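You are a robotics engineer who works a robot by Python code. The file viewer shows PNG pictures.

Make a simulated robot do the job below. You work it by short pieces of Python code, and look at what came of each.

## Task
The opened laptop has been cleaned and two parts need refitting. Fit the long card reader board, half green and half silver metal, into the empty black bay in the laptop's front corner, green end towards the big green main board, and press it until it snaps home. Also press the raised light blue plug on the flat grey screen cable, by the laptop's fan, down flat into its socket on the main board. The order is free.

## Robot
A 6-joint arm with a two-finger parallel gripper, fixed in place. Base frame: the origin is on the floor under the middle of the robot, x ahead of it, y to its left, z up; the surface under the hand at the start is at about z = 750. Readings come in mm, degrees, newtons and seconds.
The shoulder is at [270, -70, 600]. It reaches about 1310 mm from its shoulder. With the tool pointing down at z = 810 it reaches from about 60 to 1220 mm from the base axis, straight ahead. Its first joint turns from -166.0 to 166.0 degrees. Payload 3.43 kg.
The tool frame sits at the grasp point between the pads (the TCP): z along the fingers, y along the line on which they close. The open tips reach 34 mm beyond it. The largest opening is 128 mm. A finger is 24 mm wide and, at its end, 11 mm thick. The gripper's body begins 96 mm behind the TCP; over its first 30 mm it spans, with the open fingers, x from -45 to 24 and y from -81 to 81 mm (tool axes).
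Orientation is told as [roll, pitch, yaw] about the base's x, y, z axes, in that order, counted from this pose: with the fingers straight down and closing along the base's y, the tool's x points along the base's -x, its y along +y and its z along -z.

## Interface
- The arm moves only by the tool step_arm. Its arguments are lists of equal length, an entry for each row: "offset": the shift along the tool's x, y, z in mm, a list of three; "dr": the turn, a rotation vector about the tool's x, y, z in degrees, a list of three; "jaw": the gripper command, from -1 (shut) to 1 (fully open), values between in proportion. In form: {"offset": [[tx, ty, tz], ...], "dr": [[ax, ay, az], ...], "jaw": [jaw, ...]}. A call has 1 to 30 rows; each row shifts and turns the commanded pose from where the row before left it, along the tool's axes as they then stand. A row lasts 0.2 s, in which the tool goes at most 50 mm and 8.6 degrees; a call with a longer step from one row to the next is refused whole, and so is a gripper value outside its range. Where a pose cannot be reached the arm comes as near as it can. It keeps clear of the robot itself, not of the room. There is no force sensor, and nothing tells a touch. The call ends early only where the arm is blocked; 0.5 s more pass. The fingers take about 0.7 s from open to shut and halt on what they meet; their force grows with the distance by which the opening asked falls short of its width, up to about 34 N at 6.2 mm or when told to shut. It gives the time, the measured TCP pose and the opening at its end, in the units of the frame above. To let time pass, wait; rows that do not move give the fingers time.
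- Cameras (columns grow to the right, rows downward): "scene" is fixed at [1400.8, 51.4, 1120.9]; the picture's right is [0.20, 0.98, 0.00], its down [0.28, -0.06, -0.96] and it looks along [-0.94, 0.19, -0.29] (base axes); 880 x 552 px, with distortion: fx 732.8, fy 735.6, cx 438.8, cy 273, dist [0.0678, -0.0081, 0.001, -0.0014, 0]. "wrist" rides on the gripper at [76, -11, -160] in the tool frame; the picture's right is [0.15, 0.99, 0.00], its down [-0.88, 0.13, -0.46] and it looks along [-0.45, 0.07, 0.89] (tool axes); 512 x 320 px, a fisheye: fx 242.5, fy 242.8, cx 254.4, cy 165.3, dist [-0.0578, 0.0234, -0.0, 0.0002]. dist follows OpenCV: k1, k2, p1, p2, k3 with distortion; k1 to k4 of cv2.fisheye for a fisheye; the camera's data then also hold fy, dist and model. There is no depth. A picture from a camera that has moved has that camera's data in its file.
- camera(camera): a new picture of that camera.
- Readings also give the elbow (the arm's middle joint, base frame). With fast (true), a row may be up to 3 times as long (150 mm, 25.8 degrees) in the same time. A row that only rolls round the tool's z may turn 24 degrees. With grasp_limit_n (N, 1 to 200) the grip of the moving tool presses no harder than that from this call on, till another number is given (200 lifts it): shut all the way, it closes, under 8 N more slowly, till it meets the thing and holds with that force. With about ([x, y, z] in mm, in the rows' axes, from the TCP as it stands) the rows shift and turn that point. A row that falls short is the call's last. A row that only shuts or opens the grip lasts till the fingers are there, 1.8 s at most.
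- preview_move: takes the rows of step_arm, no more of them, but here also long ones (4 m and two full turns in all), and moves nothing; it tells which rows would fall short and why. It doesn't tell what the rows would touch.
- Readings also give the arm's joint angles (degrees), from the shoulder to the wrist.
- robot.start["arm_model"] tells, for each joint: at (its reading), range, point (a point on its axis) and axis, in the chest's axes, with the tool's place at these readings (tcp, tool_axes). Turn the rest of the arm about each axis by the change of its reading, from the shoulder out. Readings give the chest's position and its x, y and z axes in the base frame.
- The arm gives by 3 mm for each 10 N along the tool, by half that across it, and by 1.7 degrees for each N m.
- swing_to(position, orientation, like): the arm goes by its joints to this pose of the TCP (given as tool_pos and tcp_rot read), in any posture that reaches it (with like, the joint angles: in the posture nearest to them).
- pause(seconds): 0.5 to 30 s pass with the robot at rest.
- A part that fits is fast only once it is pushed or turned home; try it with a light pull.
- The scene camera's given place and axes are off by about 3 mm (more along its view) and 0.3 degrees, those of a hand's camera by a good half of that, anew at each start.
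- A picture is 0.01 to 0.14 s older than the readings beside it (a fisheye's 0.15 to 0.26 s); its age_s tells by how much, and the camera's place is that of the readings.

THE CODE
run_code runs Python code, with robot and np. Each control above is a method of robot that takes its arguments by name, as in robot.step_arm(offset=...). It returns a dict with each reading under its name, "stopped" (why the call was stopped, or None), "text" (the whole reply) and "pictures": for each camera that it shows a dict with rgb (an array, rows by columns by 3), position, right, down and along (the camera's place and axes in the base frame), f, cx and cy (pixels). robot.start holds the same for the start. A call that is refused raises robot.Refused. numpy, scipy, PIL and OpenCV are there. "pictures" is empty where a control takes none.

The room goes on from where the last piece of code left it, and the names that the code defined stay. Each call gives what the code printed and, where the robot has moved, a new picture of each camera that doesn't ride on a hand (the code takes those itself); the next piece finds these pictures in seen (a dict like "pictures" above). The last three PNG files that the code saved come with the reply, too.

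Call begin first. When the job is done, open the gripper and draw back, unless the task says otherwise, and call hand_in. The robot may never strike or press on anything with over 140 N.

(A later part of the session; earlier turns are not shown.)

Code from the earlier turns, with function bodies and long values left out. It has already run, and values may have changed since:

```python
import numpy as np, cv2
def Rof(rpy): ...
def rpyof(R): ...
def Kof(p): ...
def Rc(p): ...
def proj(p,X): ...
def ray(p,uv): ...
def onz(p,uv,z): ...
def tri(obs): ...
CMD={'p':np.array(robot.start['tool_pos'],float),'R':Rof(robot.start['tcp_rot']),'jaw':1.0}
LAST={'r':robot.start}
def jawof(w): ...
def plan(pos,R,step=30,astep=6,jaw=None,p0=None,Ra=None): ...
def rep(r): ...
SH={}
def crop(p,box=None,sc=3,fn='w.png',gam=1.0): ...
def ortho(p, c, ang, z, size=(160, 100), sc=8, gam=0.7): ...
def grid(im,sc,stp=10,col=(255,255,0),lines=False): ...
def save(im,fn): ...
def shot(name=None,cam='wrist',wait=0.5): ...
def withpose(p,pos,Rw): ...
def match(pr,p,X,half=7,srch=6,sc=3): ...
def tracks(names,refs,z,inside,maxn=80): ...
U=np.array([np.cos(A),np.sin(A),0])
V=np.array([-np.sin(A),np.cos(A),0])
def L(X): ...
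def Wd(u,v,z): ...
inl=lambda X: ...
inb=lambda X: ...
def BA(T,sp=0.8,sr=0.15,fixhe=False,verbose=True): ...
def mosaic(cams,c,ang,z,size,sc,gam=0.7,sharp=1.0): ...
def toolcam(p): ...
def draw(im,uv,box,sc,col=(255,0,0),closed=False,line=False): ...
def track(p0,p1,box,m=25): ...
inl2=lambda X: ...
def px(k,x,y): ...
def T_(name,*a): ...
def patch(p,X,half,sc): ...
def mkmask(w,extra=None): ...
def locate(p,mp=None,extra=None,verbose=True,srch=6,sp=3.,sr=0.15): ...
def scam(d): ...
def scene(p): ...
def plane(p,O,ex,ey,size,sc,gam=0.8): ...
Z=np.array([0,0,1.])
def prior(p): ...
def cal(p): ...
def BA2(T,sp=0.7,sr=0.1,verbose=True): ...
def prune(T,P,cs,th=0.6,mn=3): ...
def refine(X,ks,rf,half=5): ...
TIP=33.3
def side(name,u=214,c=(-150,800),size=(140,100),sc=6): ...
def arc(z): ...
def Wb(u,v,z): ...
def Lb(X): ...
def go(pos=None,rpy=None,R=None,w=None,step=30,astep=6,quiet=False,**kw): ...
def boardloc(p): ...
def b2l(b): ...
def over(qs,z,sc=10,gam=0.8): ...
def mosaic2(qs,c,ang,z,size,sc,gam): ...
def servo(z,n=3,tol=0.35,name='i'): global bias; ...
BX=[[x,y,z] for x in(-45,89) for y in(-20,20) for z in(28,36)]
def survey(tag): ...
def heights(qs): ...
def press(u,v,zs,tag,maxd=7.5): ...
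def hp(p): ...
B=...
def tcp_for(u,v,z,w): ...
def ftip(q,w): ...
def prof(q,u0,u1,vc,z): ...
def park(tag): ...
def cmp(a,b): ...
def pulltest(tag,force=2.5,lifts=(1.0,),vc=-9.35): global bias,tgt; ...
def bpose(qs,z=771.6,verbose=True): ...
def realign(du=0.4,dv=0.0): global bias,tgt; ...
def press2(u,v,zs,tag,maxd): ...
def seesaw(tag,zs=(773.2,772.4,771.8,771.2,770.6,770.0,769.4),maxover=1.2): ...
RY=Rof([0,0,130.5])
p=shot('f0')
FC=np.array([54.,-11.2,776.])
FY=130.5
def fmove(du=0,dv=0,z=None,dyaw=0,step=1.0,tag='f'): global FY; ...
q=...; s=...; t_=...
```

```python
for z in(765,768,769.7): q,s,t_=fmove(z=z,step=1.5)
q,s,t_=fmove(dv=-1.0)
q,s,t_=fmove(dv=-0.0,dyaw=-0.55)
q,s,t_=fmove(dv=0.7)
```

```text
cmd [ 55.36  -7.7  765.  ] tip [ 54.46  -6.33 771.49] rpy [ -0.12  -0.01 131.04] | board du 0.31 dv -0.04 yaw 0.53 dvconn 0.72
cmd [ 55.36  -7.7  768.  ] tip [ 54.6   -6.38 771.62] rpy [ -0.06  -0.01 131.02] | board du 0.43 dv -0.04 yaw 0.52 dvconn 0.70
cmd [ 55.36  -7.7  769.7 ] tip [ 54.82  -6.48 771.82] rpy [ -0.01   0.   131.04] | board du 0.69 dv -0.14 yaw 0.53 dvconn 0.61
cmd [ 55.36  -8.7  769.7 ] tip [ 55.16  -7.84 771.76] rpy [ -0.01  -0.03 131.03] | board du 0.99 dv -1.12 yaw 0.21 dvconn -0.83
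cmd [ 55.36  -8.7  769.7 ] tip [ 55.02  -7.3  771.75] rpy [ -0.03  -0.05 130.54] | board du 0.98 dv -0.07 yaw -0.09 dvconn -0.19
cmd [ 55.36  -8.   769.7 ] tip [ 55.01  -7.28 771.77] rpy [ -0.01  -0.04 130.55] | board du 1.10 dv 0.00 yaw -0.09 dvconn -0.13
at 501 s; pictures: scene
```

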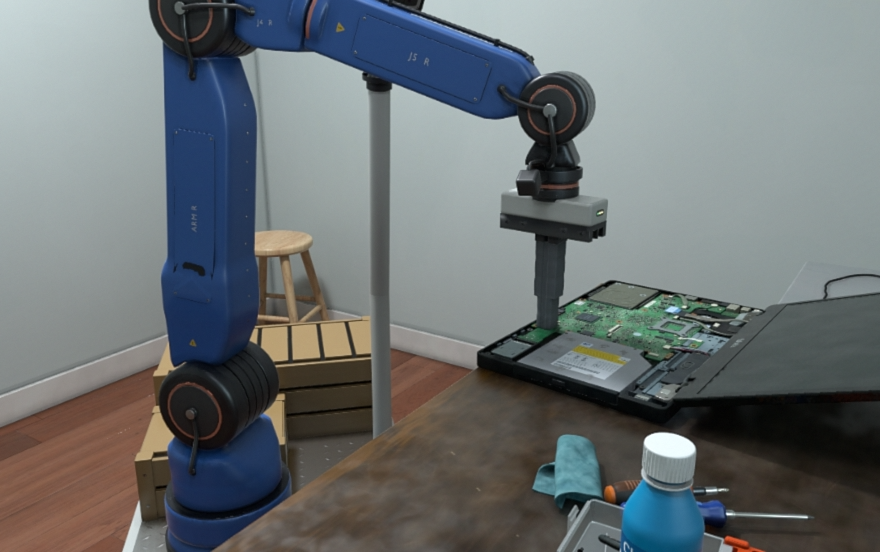

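```python
q,s,t_=fmove(du=-0.8)
go(CMD['p']+[0,0,8],step=4,quiet=True); go(Wd(54,-10,860),step=15,quiet=True)
go(Wd(20,-10,860),[0,0,41],quiet=True); go(Wd(-20,-10,840),[0.08,0.1,-49.5],quiet=True)
G0=park('G0'); bpose([G0[0]])
go(Wd(-20,-10.7,790+TIP),[0.08,0.1,-49.5],w=39,quiet=True,grasp_limit_n=200)
go(Wd(-20,-10.7,778+TIP),step=5,quiet=True)
tgt=np.array([-20.,-9.45]); bias=np.array([0.0,1.4,0.7])
q=servo(774,n=1,name='m'); zc=771.6
for i in range(8):
    q=servo(zc,n=1,name='m'); e=q['tp'][2]-TIP
    if 770.45<e<771.0: break
    zc+=-0.7 if e>770.8 else 0.7
go(w=0,grasp_limit_n=7.5,quiet=True); robot.pause(seconds=1.5)
p=shot('h0'); q=locate(p); s=bpose([q]); t_=L(q['tp']); print('w',p['gripper_width']); z0=t_[2]-TIP; s_in=s; t_in=t_
go(CMD['p']+[0,0,4],step=1.5,quiet=True)
p=shot('h1'); q=locate(p,extra=BX); print(p['gripper_width'],track(SH['h0'],p,(238,135,275,170),8),track(SH['h0'],p,(245,100,285,135),8))
s1=scene(shot('sh1','scene')); crop(s1,(470,305,610,392),10,'s.png',0.6);
```

```text
cmd [ 54.56  -8.   769.7 ] tip [ 54.73  -6.65 771.79] rpy [ -0.01  -0.14 130.56] | board du 0.66 dv 0.54 yaw -0.02 dvconn 0.51
board du 0.83 dv(grip) 0.72 yaw -0.01 dv(conn) 0.71 n 16
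774 seen [-21.09  -9.02 776.81] e [-1.09  0.43  2.81] rpy [ -0.06  -0.04 -49.7 ]
771.6 seen [-20.52  -9.14 773.2 ] e [-0.52  0.31  1.6 ] rpy [ -0.07  -0.   -49.68]
770.9 seen [-20.11  -9.17 772.9 ] e [-0.11  0.28  2.  ] rpy [ -0.1   -0.06 -49.71]
770.1999999999999 seen [-20.55  -9.87 772.07] e [-0.55 -0.42  1.87] rpy [ -0.08  -0.04 -49.71]
769.4999999999999 seen [-20.19  -9.88 771.38] e [-0.19 -0.43  1.88] rpy [ -0.07  -0.03 -49.72]
768.7999999999998 seen [-20.56  -9.19 770.81] e [-0.56  0.26  2.01] rpy [ -0.08  -0.02 -49.68]
n 90 rms 0.17 cmd [-18.59 -10.78 801.4 ] seen [-19.67  -9.3  804.52] drot [-0.31 -0.02 -0.11] read [-19.25  -9.5  804.4 ]
board du 0.57 dv(grip) 0.07 yaw -0.10 dv(conn) -0.07 n 15
w 33.4
n 87 rms 0.18 cmd [-18.59 -10.78 805.4 ] seen [-19.71  -8.45 808.42] drot [-0.27 -0.06 -0.1 ] read [-19.16  -8.78 809.1 ]
33.4 (array([-0.01,  0.04], dtype=float32), 0.9964663453430264) (array([ 0.04, -0.11], dtype=float32), 0.9969794025766788)
at 529 s; pictures: scene, s.png
```

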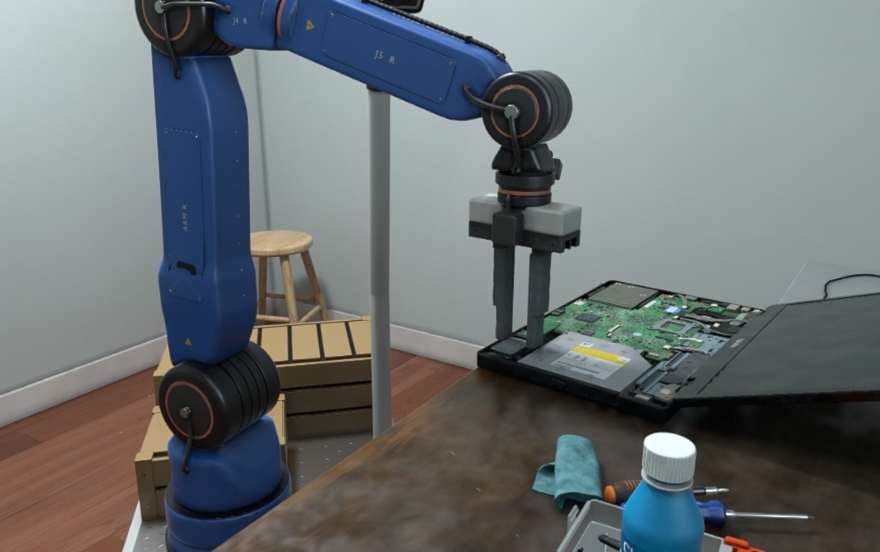

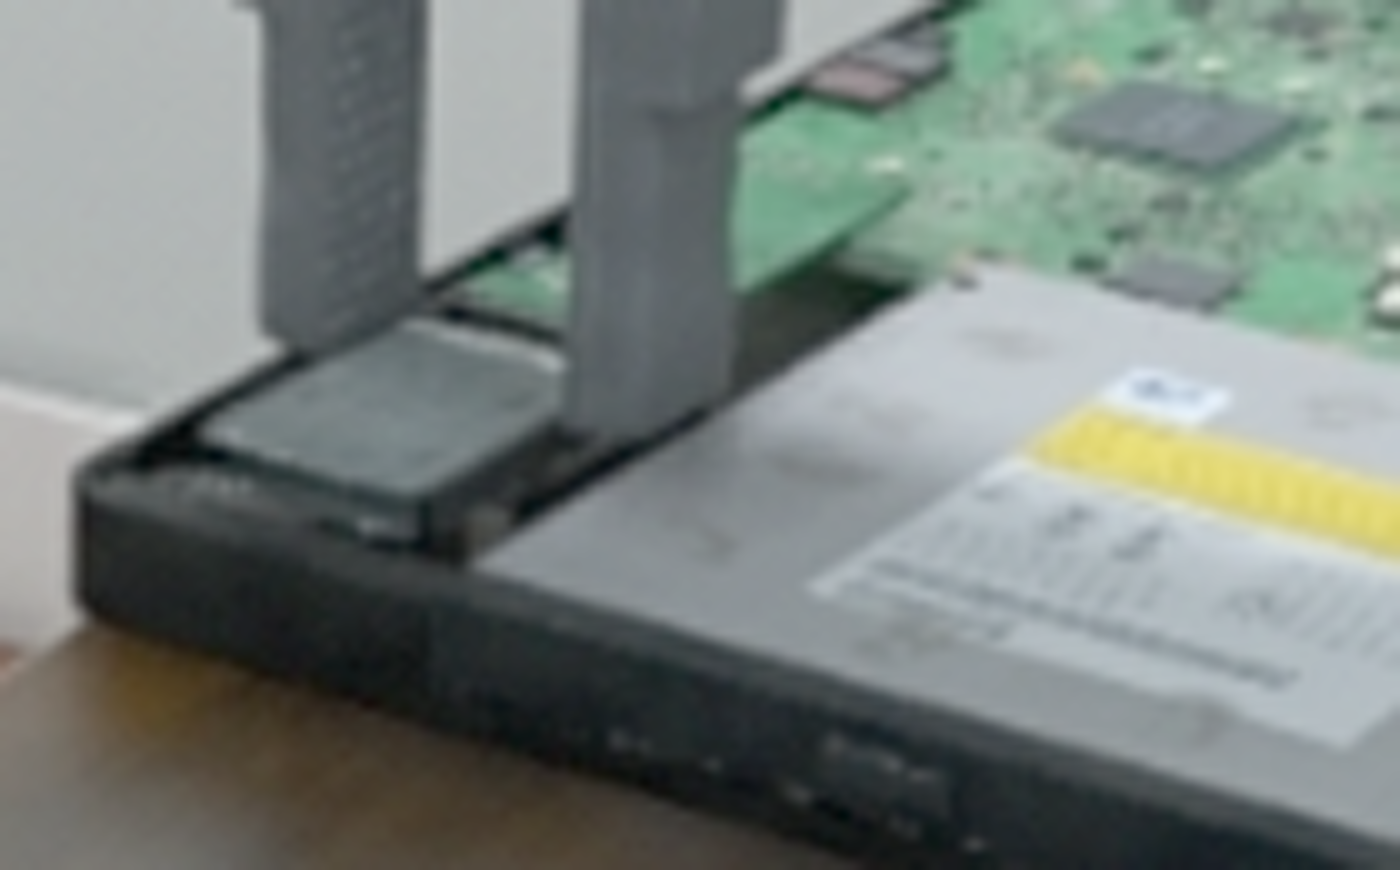

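```python
go(CMD['p']+[0,0,28],step=3,quiet=True)
p=shot('h2'); q=locate(p,extra=BX); print(p['gripper_width'],track(SH['h0'],p,(238,135,275,170),8),track(SH['h0'],p,(245,100,285,135),8))
s1=scene(shot('sh2','scene')); crop(s1,(470,295,610,382),10,'s.png',0.6)
tgt=t_in[:2]+[0.2-s_in[0],0.0-s_in[1]]; print(tgt,z0); bias=np.array([-1.2,1.8,2.9])
go(Wd(tgt[0]-bias[0],tgt[1]-bias[1],z0+10+TIP-bias[2]),step=3,quiet=True)
for zc in (z0+8,z0+6,z0+4.5,z0+3,z0+1.8): q=servo(zc,n=1,name='m')
for zc in (z0+0.6,z0+1.3)*5:
    q=servo(zc,n=1,name='m'); e=L(q['tp'])-[0,0,TIP]
    if e[2]<z0+1.0 and np.abs(e[:2]-tgt).max()<0.3: break
bpose([q],771.6+max(e[2]-z0,0))
go(w=39,grasp_limit_n=200,quiet=True); robot.pause(seconds=0.5)
go(CMD['p']+[0,0,12],step=3,quiet=True)
H0=park('H0'); bpose([H0[0]]); save(over([H0[0]],771.6),'o.png')
```

```text
n 87 rms 0.16 cmd [-18.59 -10.78 833.4 ] seen [-19.3   -9.12 836.7 ] drot [-0.42  0.03 -0.1 ] read [-19.31  -9.71 835.3 ]
33.4 (array([-0.08,  0.08], dtype=float32), 0.9906897069658394) (array([-0.69, -0.37], dtype=float32), 0.9524373730871439)
[-20.04  -9.37] 771.2241340715067
779.2241340715067 seen [-19.63  -9.07 779.25] e [0.42 0.3  0.02] rpy [ -0.06  -0.16 -49.7 ]
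777.2241340715067 seen [-19.53  -8.42 776.42] e [ 0.52  0.95 -0.81] rpy [ -0.11  -0.17 -49.69]
775.7241340715067 seen [-19.86  -9.29 774.73] e [ 0.18  0.08 -0.99] rpy [ -0.07  -0.11 -49.69]
774.2241340715067 seen [-19.4   -9.38 774.16] e [ 0.64 -0.01 -0.07] rpy [ -0.08  -0.18 -49.7 ]
773.0241340715066 seen [-20.26  -9.2  772.66] e [-0.21  0.17 -0.36] rpy [ -0.09  -0.17 -49.69]
771.8241340715067 seen [-19.97  -9.17 771.67] e [ 0.07  0.2  -0.16] rpy [ -0.04  -0.09 -49.69]
board du 0.30 dv(grip) 0.17 yaw -0.06 dv(conn) 0.09 n 15
board du 0.67 dv(grip) -0.48 yaw -0.10 dv(conn) -0.63 n 15
at 547 s; pictures: scene, s.png, o.png
```

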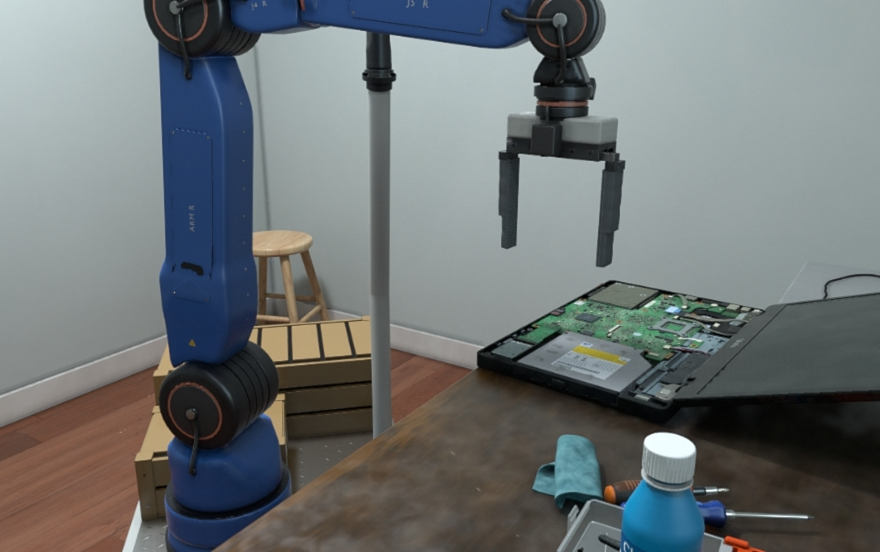

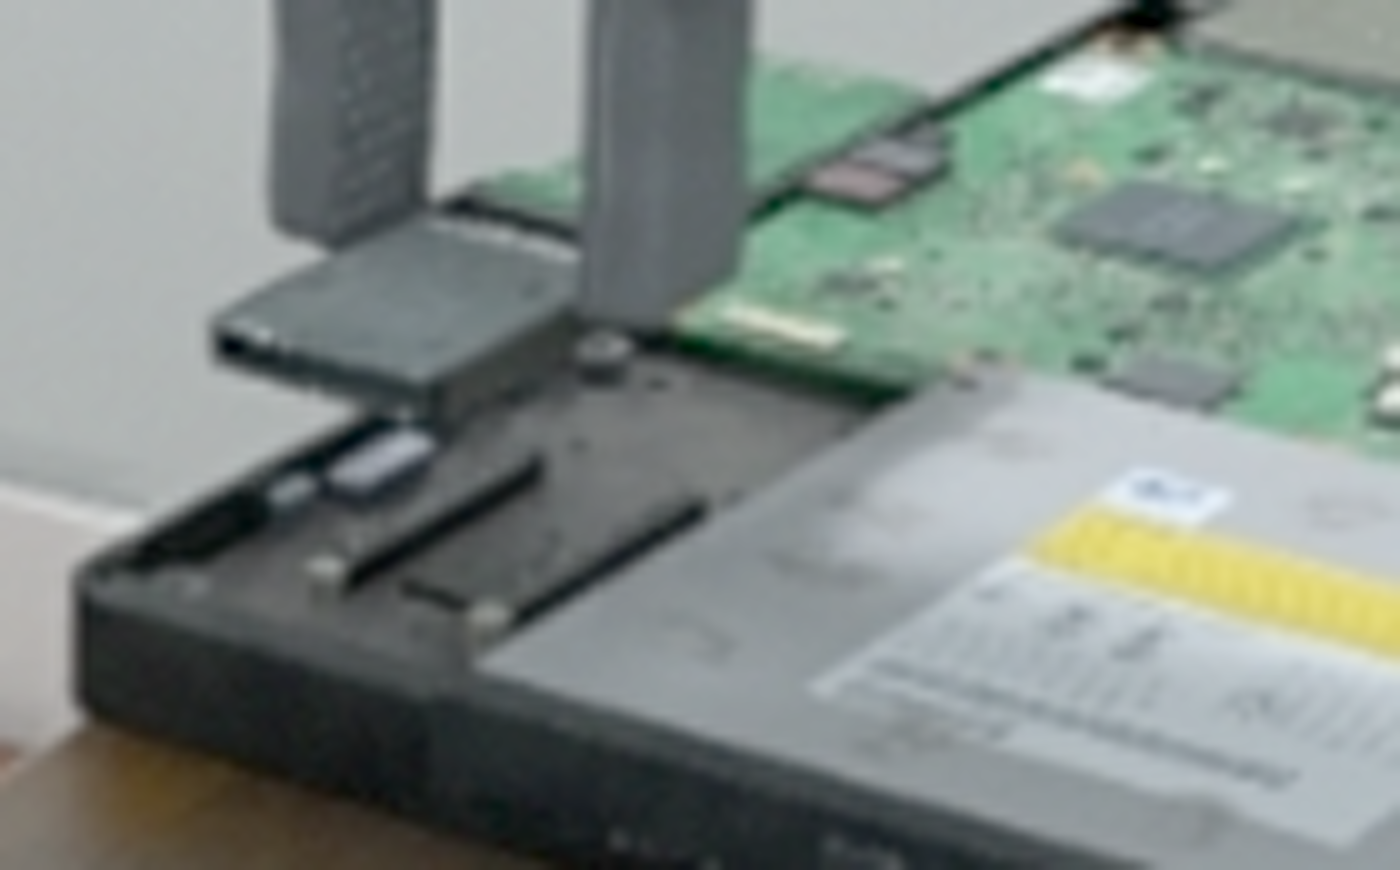

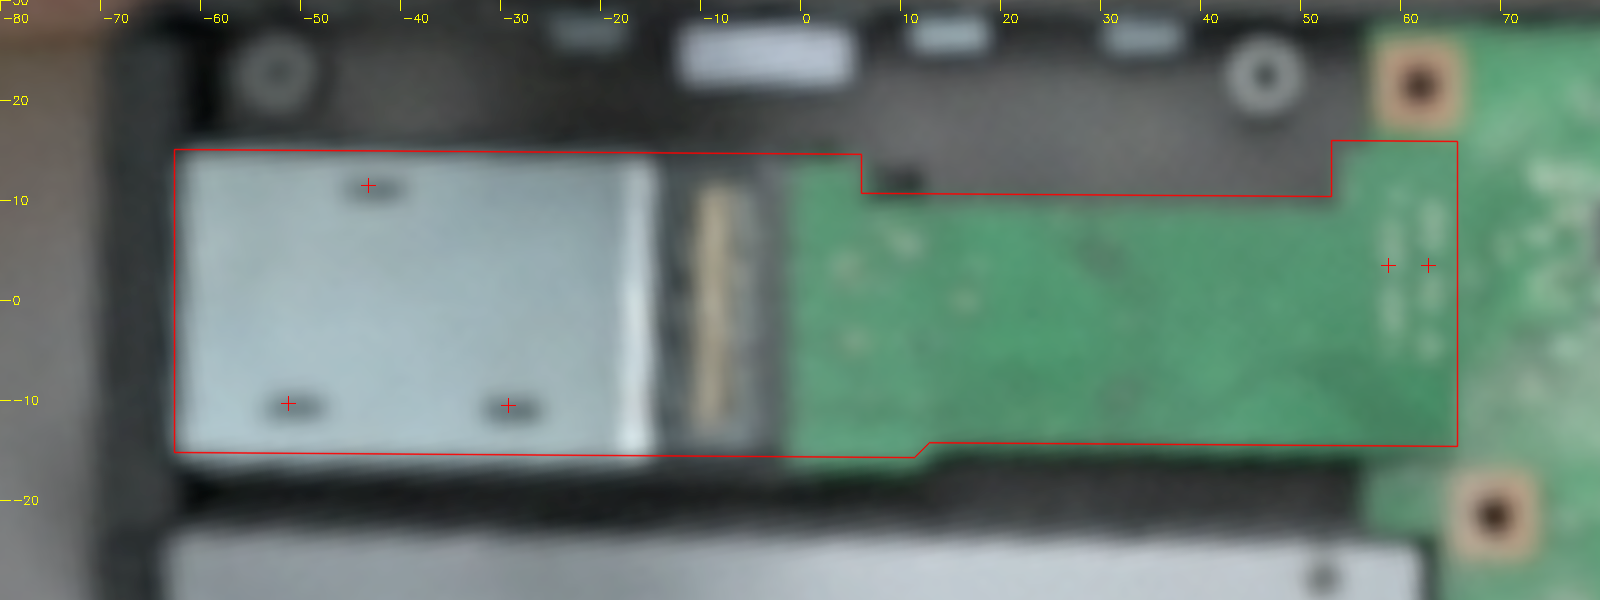

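```python
CMD['p']=CMD['p']-0.8*U+1.8*V+2.6*Z
go(Wd(54,-8,880),[0,0,41],w=0,quiet=True)
go(Wd(54,-8,860),[-0.15,0,130.6],quiet=True)
FC=np.array([54.5,-7.5,776.]); FY=130.6
go(Wd(FC[0],FC[1],FC[2]+TIP),step=10,quiet=True)
for z in(774,772.5,771,770): q,s,t_=fmove(z=z)
for z in(768.5,767,765.5,764.5):
    q,s,t_=fmove(z=z)
print(LAST['r']['text'])
for z in(767,769,770.3): q,s,t_=fmove(z=z,step=1.5)
```

```text
cmd [ 54.5  -7.5 774. ] tip [ 55.69  -8.07 775.19] rpy [  0.04   0.03 130.47] | board du 0.11 dv -0.81 yaw -0.23 dvconn -1.13
cmd [ 54.5  -7.5 772.5] tip [ 55.26  -8.11 773.83] rpy [  0.05   0.05 130.45] | board du 0.29 dv -0.80 yaw -0.21 dvconn -1.11
cmd [ 54.5  -7.5 771. ] tip [ 55.45  -7.43 772.45] rpy [  0.04   0.06 130.46] | board du 0.24 dv -0.76 yaw -0.19 dvconn -1.03
cmd [ 54.5  -7.5 770. ] tip [ 55.3   -7.43 771.84] rpy [ -0.04  -0.01 130.49] | board du 0.46 dv -0.13 yaw -0.23 dvconn -0.45
cmd [ 54.5  -7.5 768.5] tip [ 55.32  -7.46 771.8 ] rpy [ -0.02   0.05 130.43] | board du 0.46 dv -0.09 yaw -0.29 dvconn -0.50
cmd [ 54.5  -7.5 767. ] tip [ 55.37  -7.55 771.69] rpy [ -0.07  -0.07 130.44] | board du 0.57 dv -0.19 yaw -0.27 dvconn -0.57
cmd [ 54.5  -7.5 765.5] tip [ 55.3   -7.56 771.65] rpy [  0.04  -0.08 130.43] | board du 0.49 dv -0.16 yaw -0.31 dvconn -0.60
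cmd [ 54.5  -7.5 764.5] tip [ 55.3   -7.62 771.7 ] rpy [  0.04  -0.07 130.36] | board du 0.43 dv -0.06 yaw -0.31 dvconn -0.49
clock: 563.9
tool_pos: [529.6, 381.3, 805.4]
tcp_rot: [0.3, -0.1, 130.4]
gripper_width: 0.2
joint angles: [-60.1, 0.0, 0.0, 108.8, 0.0, 71.3, -70.3]
elbow: [291.3, -31.7, 1173.4]
joints allow a turn about the tool's z of: [240.0, -100.0]
chest position: [271.5, -0.8, 598.3]
chest axes: [[1.0, 0.0, -0.0009], [0.0, 1.0, 0.0002], [0.0009, -0.0002, 1.0]]
cmd [ 54.5  -7.5 767. ] tip [ 55.27  -7.65 771.73] rpy [ -0.05  -0.1  130.42] | board du 0.44 dv -0.12 yaw -0.27 dvconn -0.50
cmd [ 54.5  -7.5 769. ] tip [ 55.22  -7.63 771.81] rpy [ -0.03  -0.11 130.47] | board du 0.49 dv -0.12 yaw -0.33 dvconn -0.58
cmd [ 54.5  -7.5 770.3] tip [ 54.52  -7.6  771.82] rpy [ -0.04  -0.01 130.46] | board du 0.50 dv -0.12 yaw -0.29 dvconn -0.53
at 568 s; pictures: scene
```

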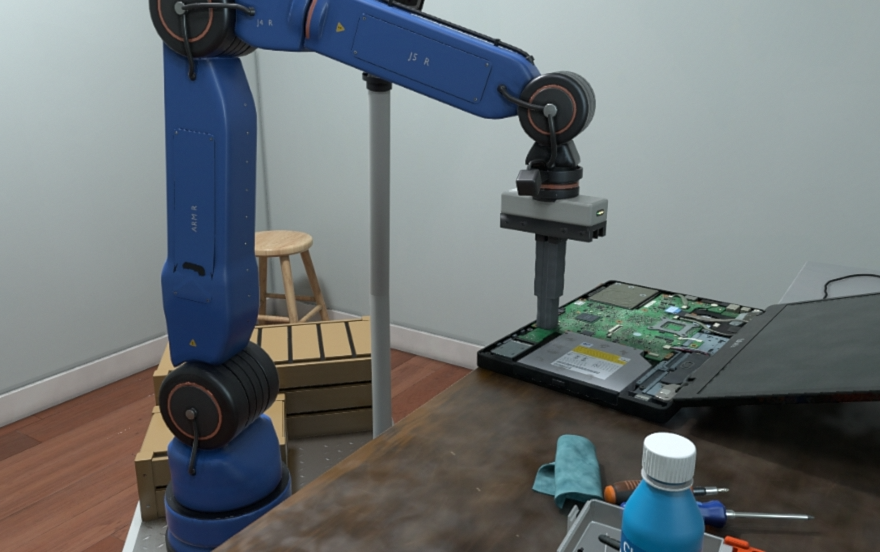

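```python
go(CMD['p']+[0,0,8],step=4,quiet=True); go(Wd(54,-10,860),step=15,quiet=True)
go(Wd(20,-10,860),[0,0,41],quiet=True); go(Wd(-20,-10,840),[0.08,0.1,-49.5],quiet=True)
H1=park('H1'); bpose([H1[0]]); print(L(H1[0]['tp'])-L(H1[0]['cp']))
def seesaw(tag,zs=(773.0,772.2,771.6,771.0,770.4,769.8),maxover=1.1):
    R=Rof([0.08,15,-49.5]); cp=(-12,0,TIP); u,v=-60,-9.4
    f=lambda z:Wd(u,v,z)-R@np.array(cp)
    go(f(800),R=R,w=0,step=15,astep=4,quiet=True); ds=[]
    for z in(779,777,775.5):
        go(f(z),step=5,quiet=True); q=locate(shot(),verbose=False); ds.append(L(q['tp']+q['tR']@np.array(cp))-[u,v,z])
    d=np.mean(ds,0); dW=-(d[0]*U+d[1]*V+d[2]*Z); print('bias',d)
    s0=scene(shot(tag+'s','scene')); res='?'
    for z in zs:
        go(f(z)+dW,step=2,quiet=True)
        p=shot(f'{tag}w{z}'); q=locate(p,verbose=False); c=L(q['tp']+q['tR']@np.array(cp)); s1=scene(shot(f'{tag}s{z}','scene'))
        tr={k:np.round(track(hp(s0),hp(s1),bx,6)[0].astype(float),2).tolist() for k,bx in B.items() if k in('green','mid')}
        print(z,'corner',c,'over %.2f'%(c[2]-z),tr)
        if tr['mid'][1]<-0.7: res='tilts'; break
        if c[2]-z>maxover and z<770.9: res='resists'; break
    save(np.hstack([crop(s,(480,315,570,370),10,None,0.6) for s in(s0,s1)]),'s.png')
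    go(CMD['p']+[0,0,3.5],step=1.2,quiet=True); go(CMD['p']+[0,0,20],step=5,quiet=True)
    print(res); return res
seesaw('sc')
H2=park('H2'); bpose([H2[0]]); save(over([H2[0]],771.6),'o.png')
```

```text
board du 0.67 dv(grip) 0.07 yaw -0.13 dv(conn) -0.10 n 15
[-0.01  0.19  1.71]
bias [-0.5   0.07  2.83]
773.0 corner [-59.66  -9.28 773.39] over 0.39 {'green': [-0.24, -0.0], 'mid': [0.12, -0.04]}
772.2 corner [-59.24  -9.27 772.58] over 0.38 {'green': [-0.26, -0.0], 'mid': [0.11, -0.03]}
771.6 corner [-59.08  -9.19 772.27] over 0.67 {'green': [-0.27, 0.02], 'mid': [0.06, -0.05]}
771.0 corner [-59.71  -9.09 772.2 ] over 1.20 {'green': [-0.25, -0.02], 'mid': [0.12, -0.05]}
770.4 corner [-59.69  -9.09 772.12] over 1.72 {'green': [-0.23, -0.0], 'mid': [0.08, -0.06]}
resists
board du 0.61 dv(grip) 0.10 yaw -0.15 dv(conn) -0.11 n 15
at 601 s; pictures: scene, s.png, o.png
```

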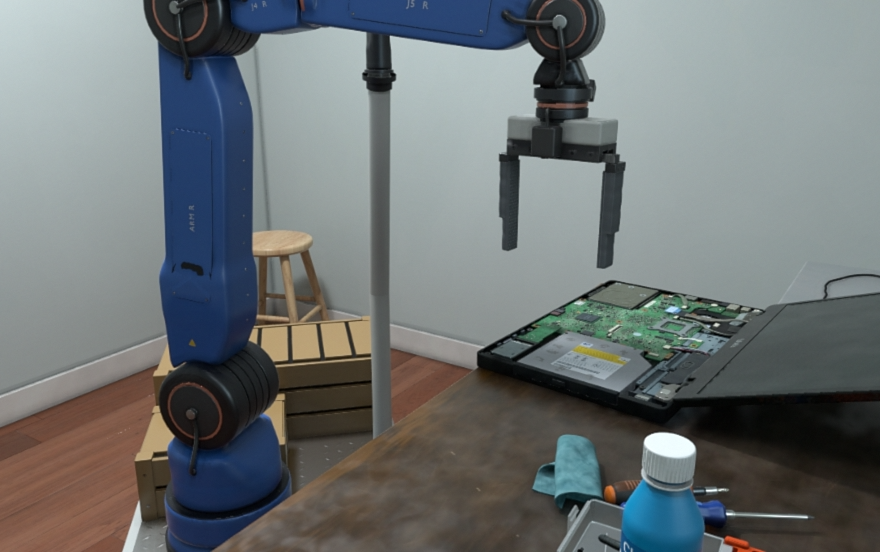

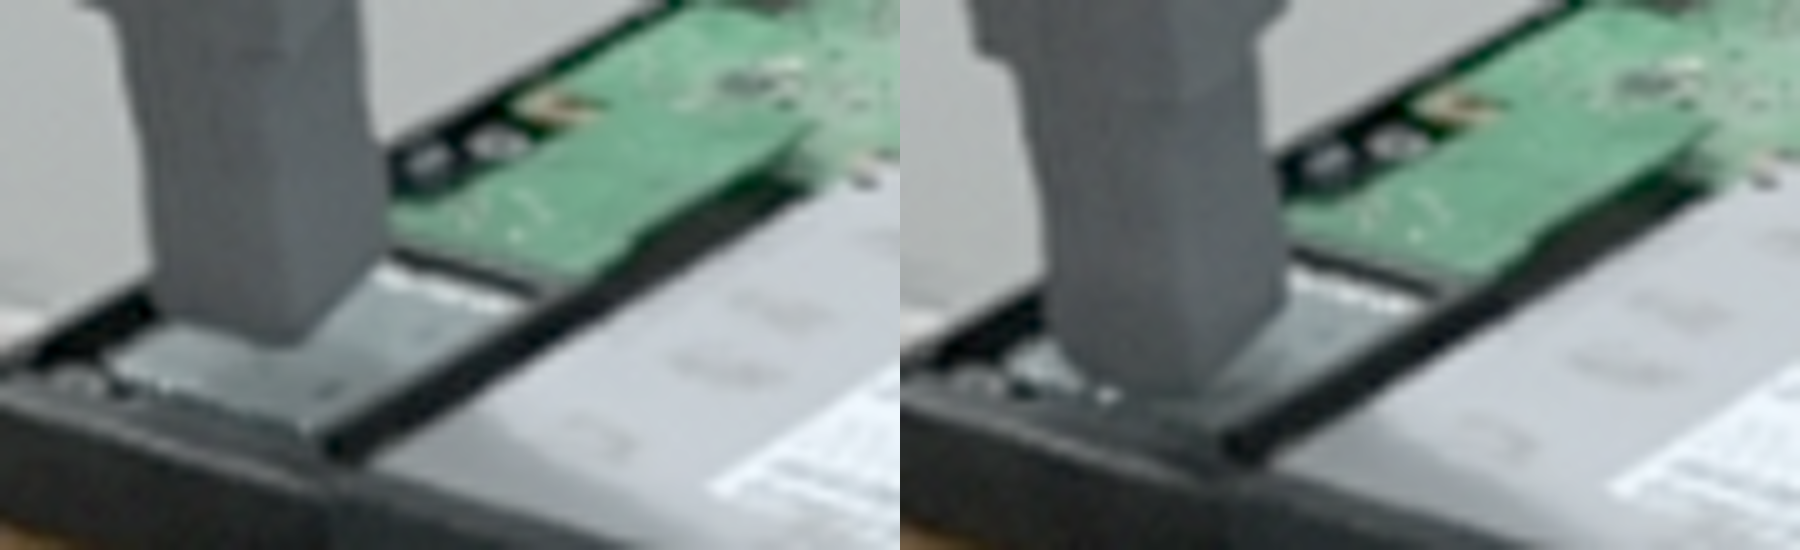

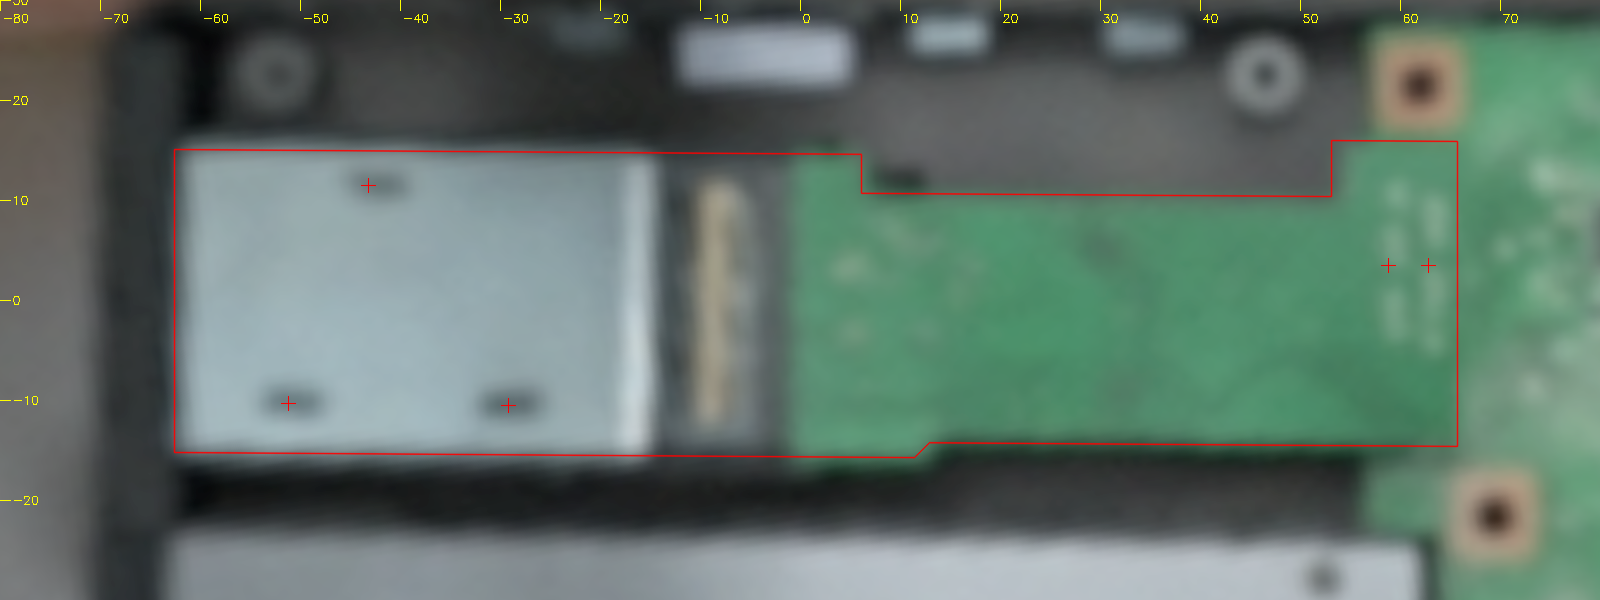

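```python
go(Wd(150,-90,900),[0,0,41],w=128)
p=shot('fin'); q=locate(p); crop(p,(90,0,400,230),5,'w.png',0.8)
go([640,230,1000],[0,0,0])
robot.pause(seconds=2)
sF=scene(shot('finS','scene'))
bx={'plug':(664,302,692,318),'hdd':(590,283,660,310),'dvd':(562,345,630,378),'cloth':(530,432,604,505),'bottle':(635,430,700,490)}
print({k:np.round(track(hp(SH['As']),hp(sF),b,4)[0].astype(float),2).tolist() for k,b in bx.items()})
crop(sF,(460,260,790,430),5,'s.png',0.7);
```

```text
t 605.2 pos [529.0, 506.7, 901.8] rot [-0.1, 0.4, 40.9] w 128.4 err [-0.5 -0.6  1.8] stop None
n 198 rms 0.16 cmd [150. -90. 900.] seen [148.75 -89.08 902.15] drot [-0.29  0.17 -0.17] read [150.   -89.31 901.8 ]
t 609.1 pos [640.2, 230.0, 1003.5] rot [0.0, 0.0, -0.1] w 128.4 err [0.2 0.  3.5] stop None
{'plug': [-0.06, -0.03], 'hdd': [-0.04, 0.04], 'dvd': [-0.42, -0.21], 'cloth': [0.01, 0.03], 'bottle': [0.02, -0.02]}
at 612 s; pictures: scene, w.png, s.png
```

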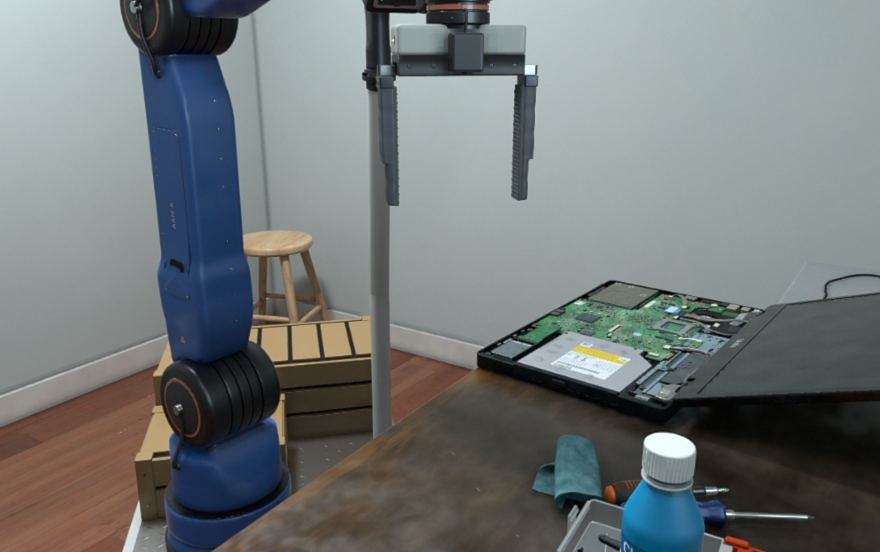

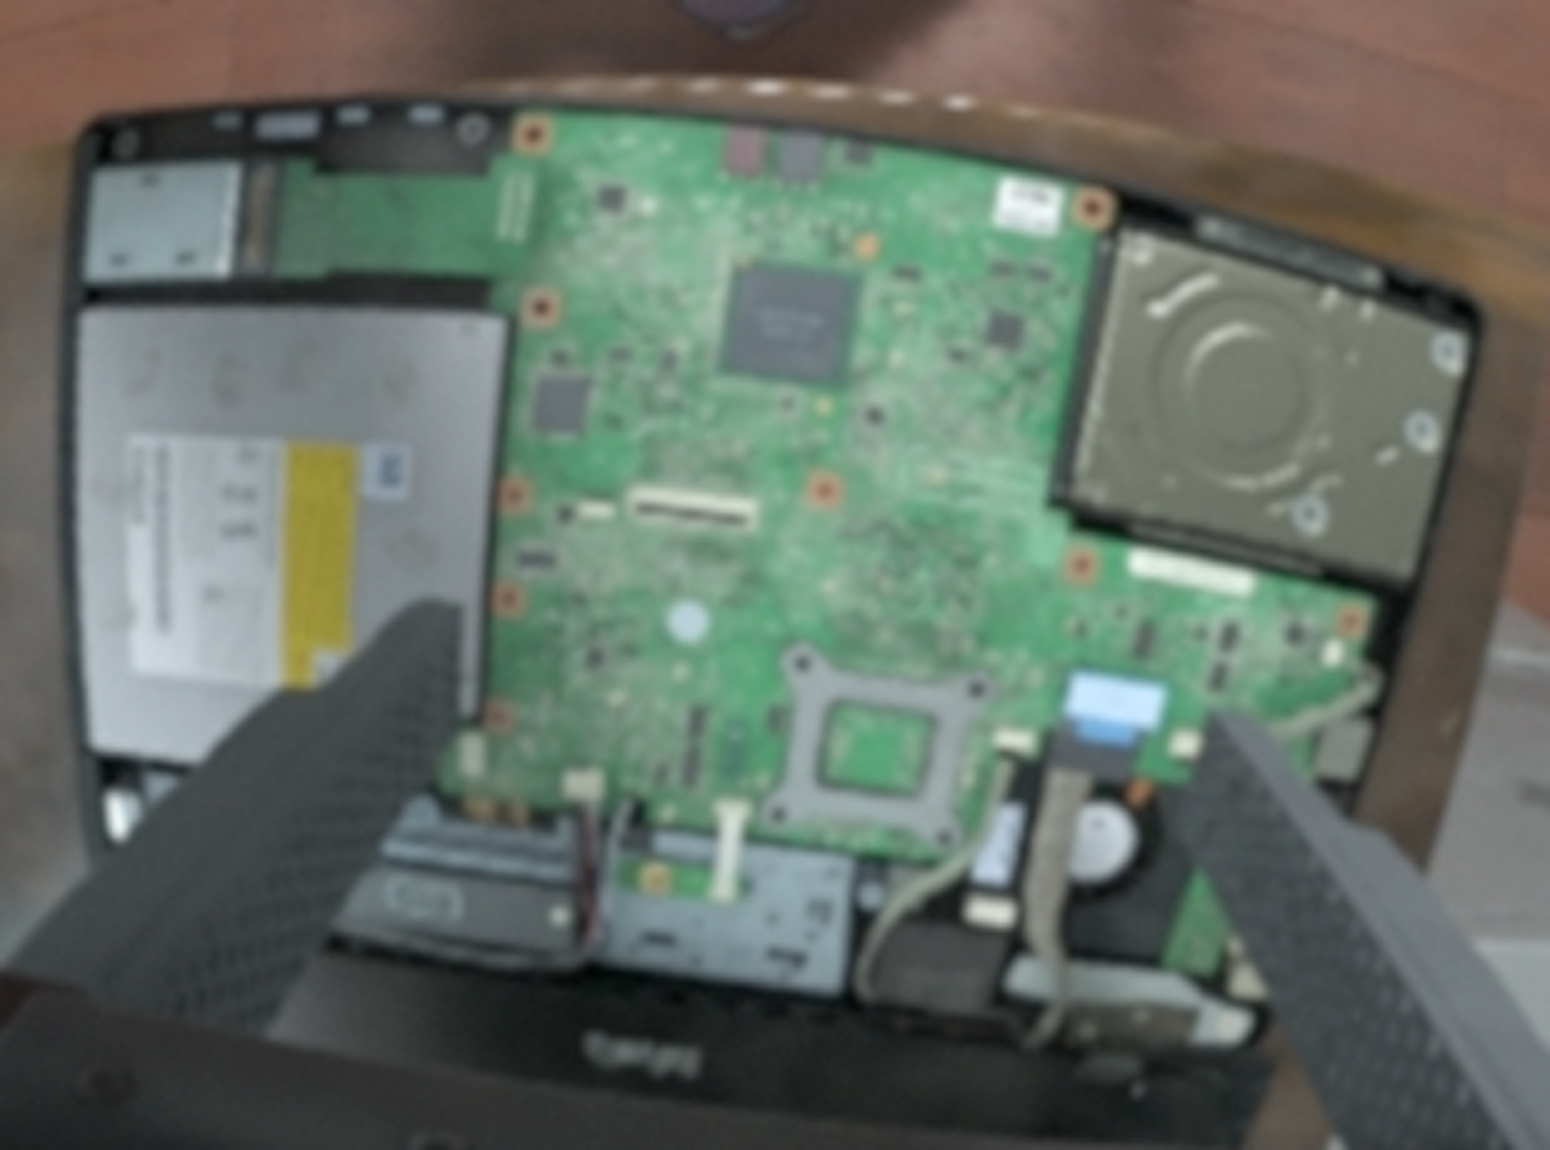

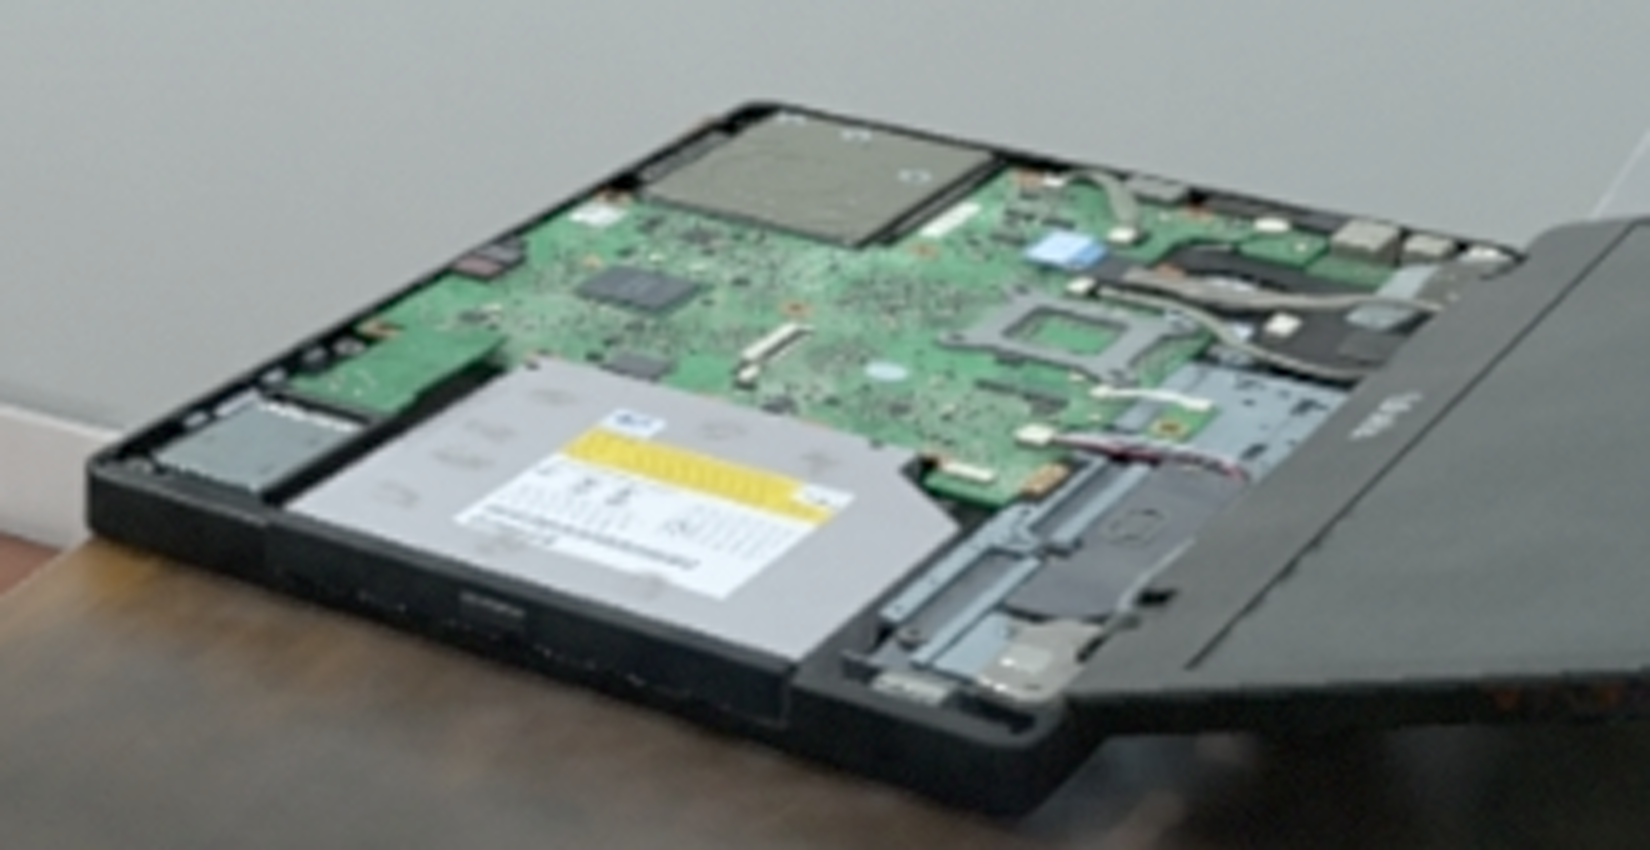

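Request:
hand_in()

```text
Handed in.
```

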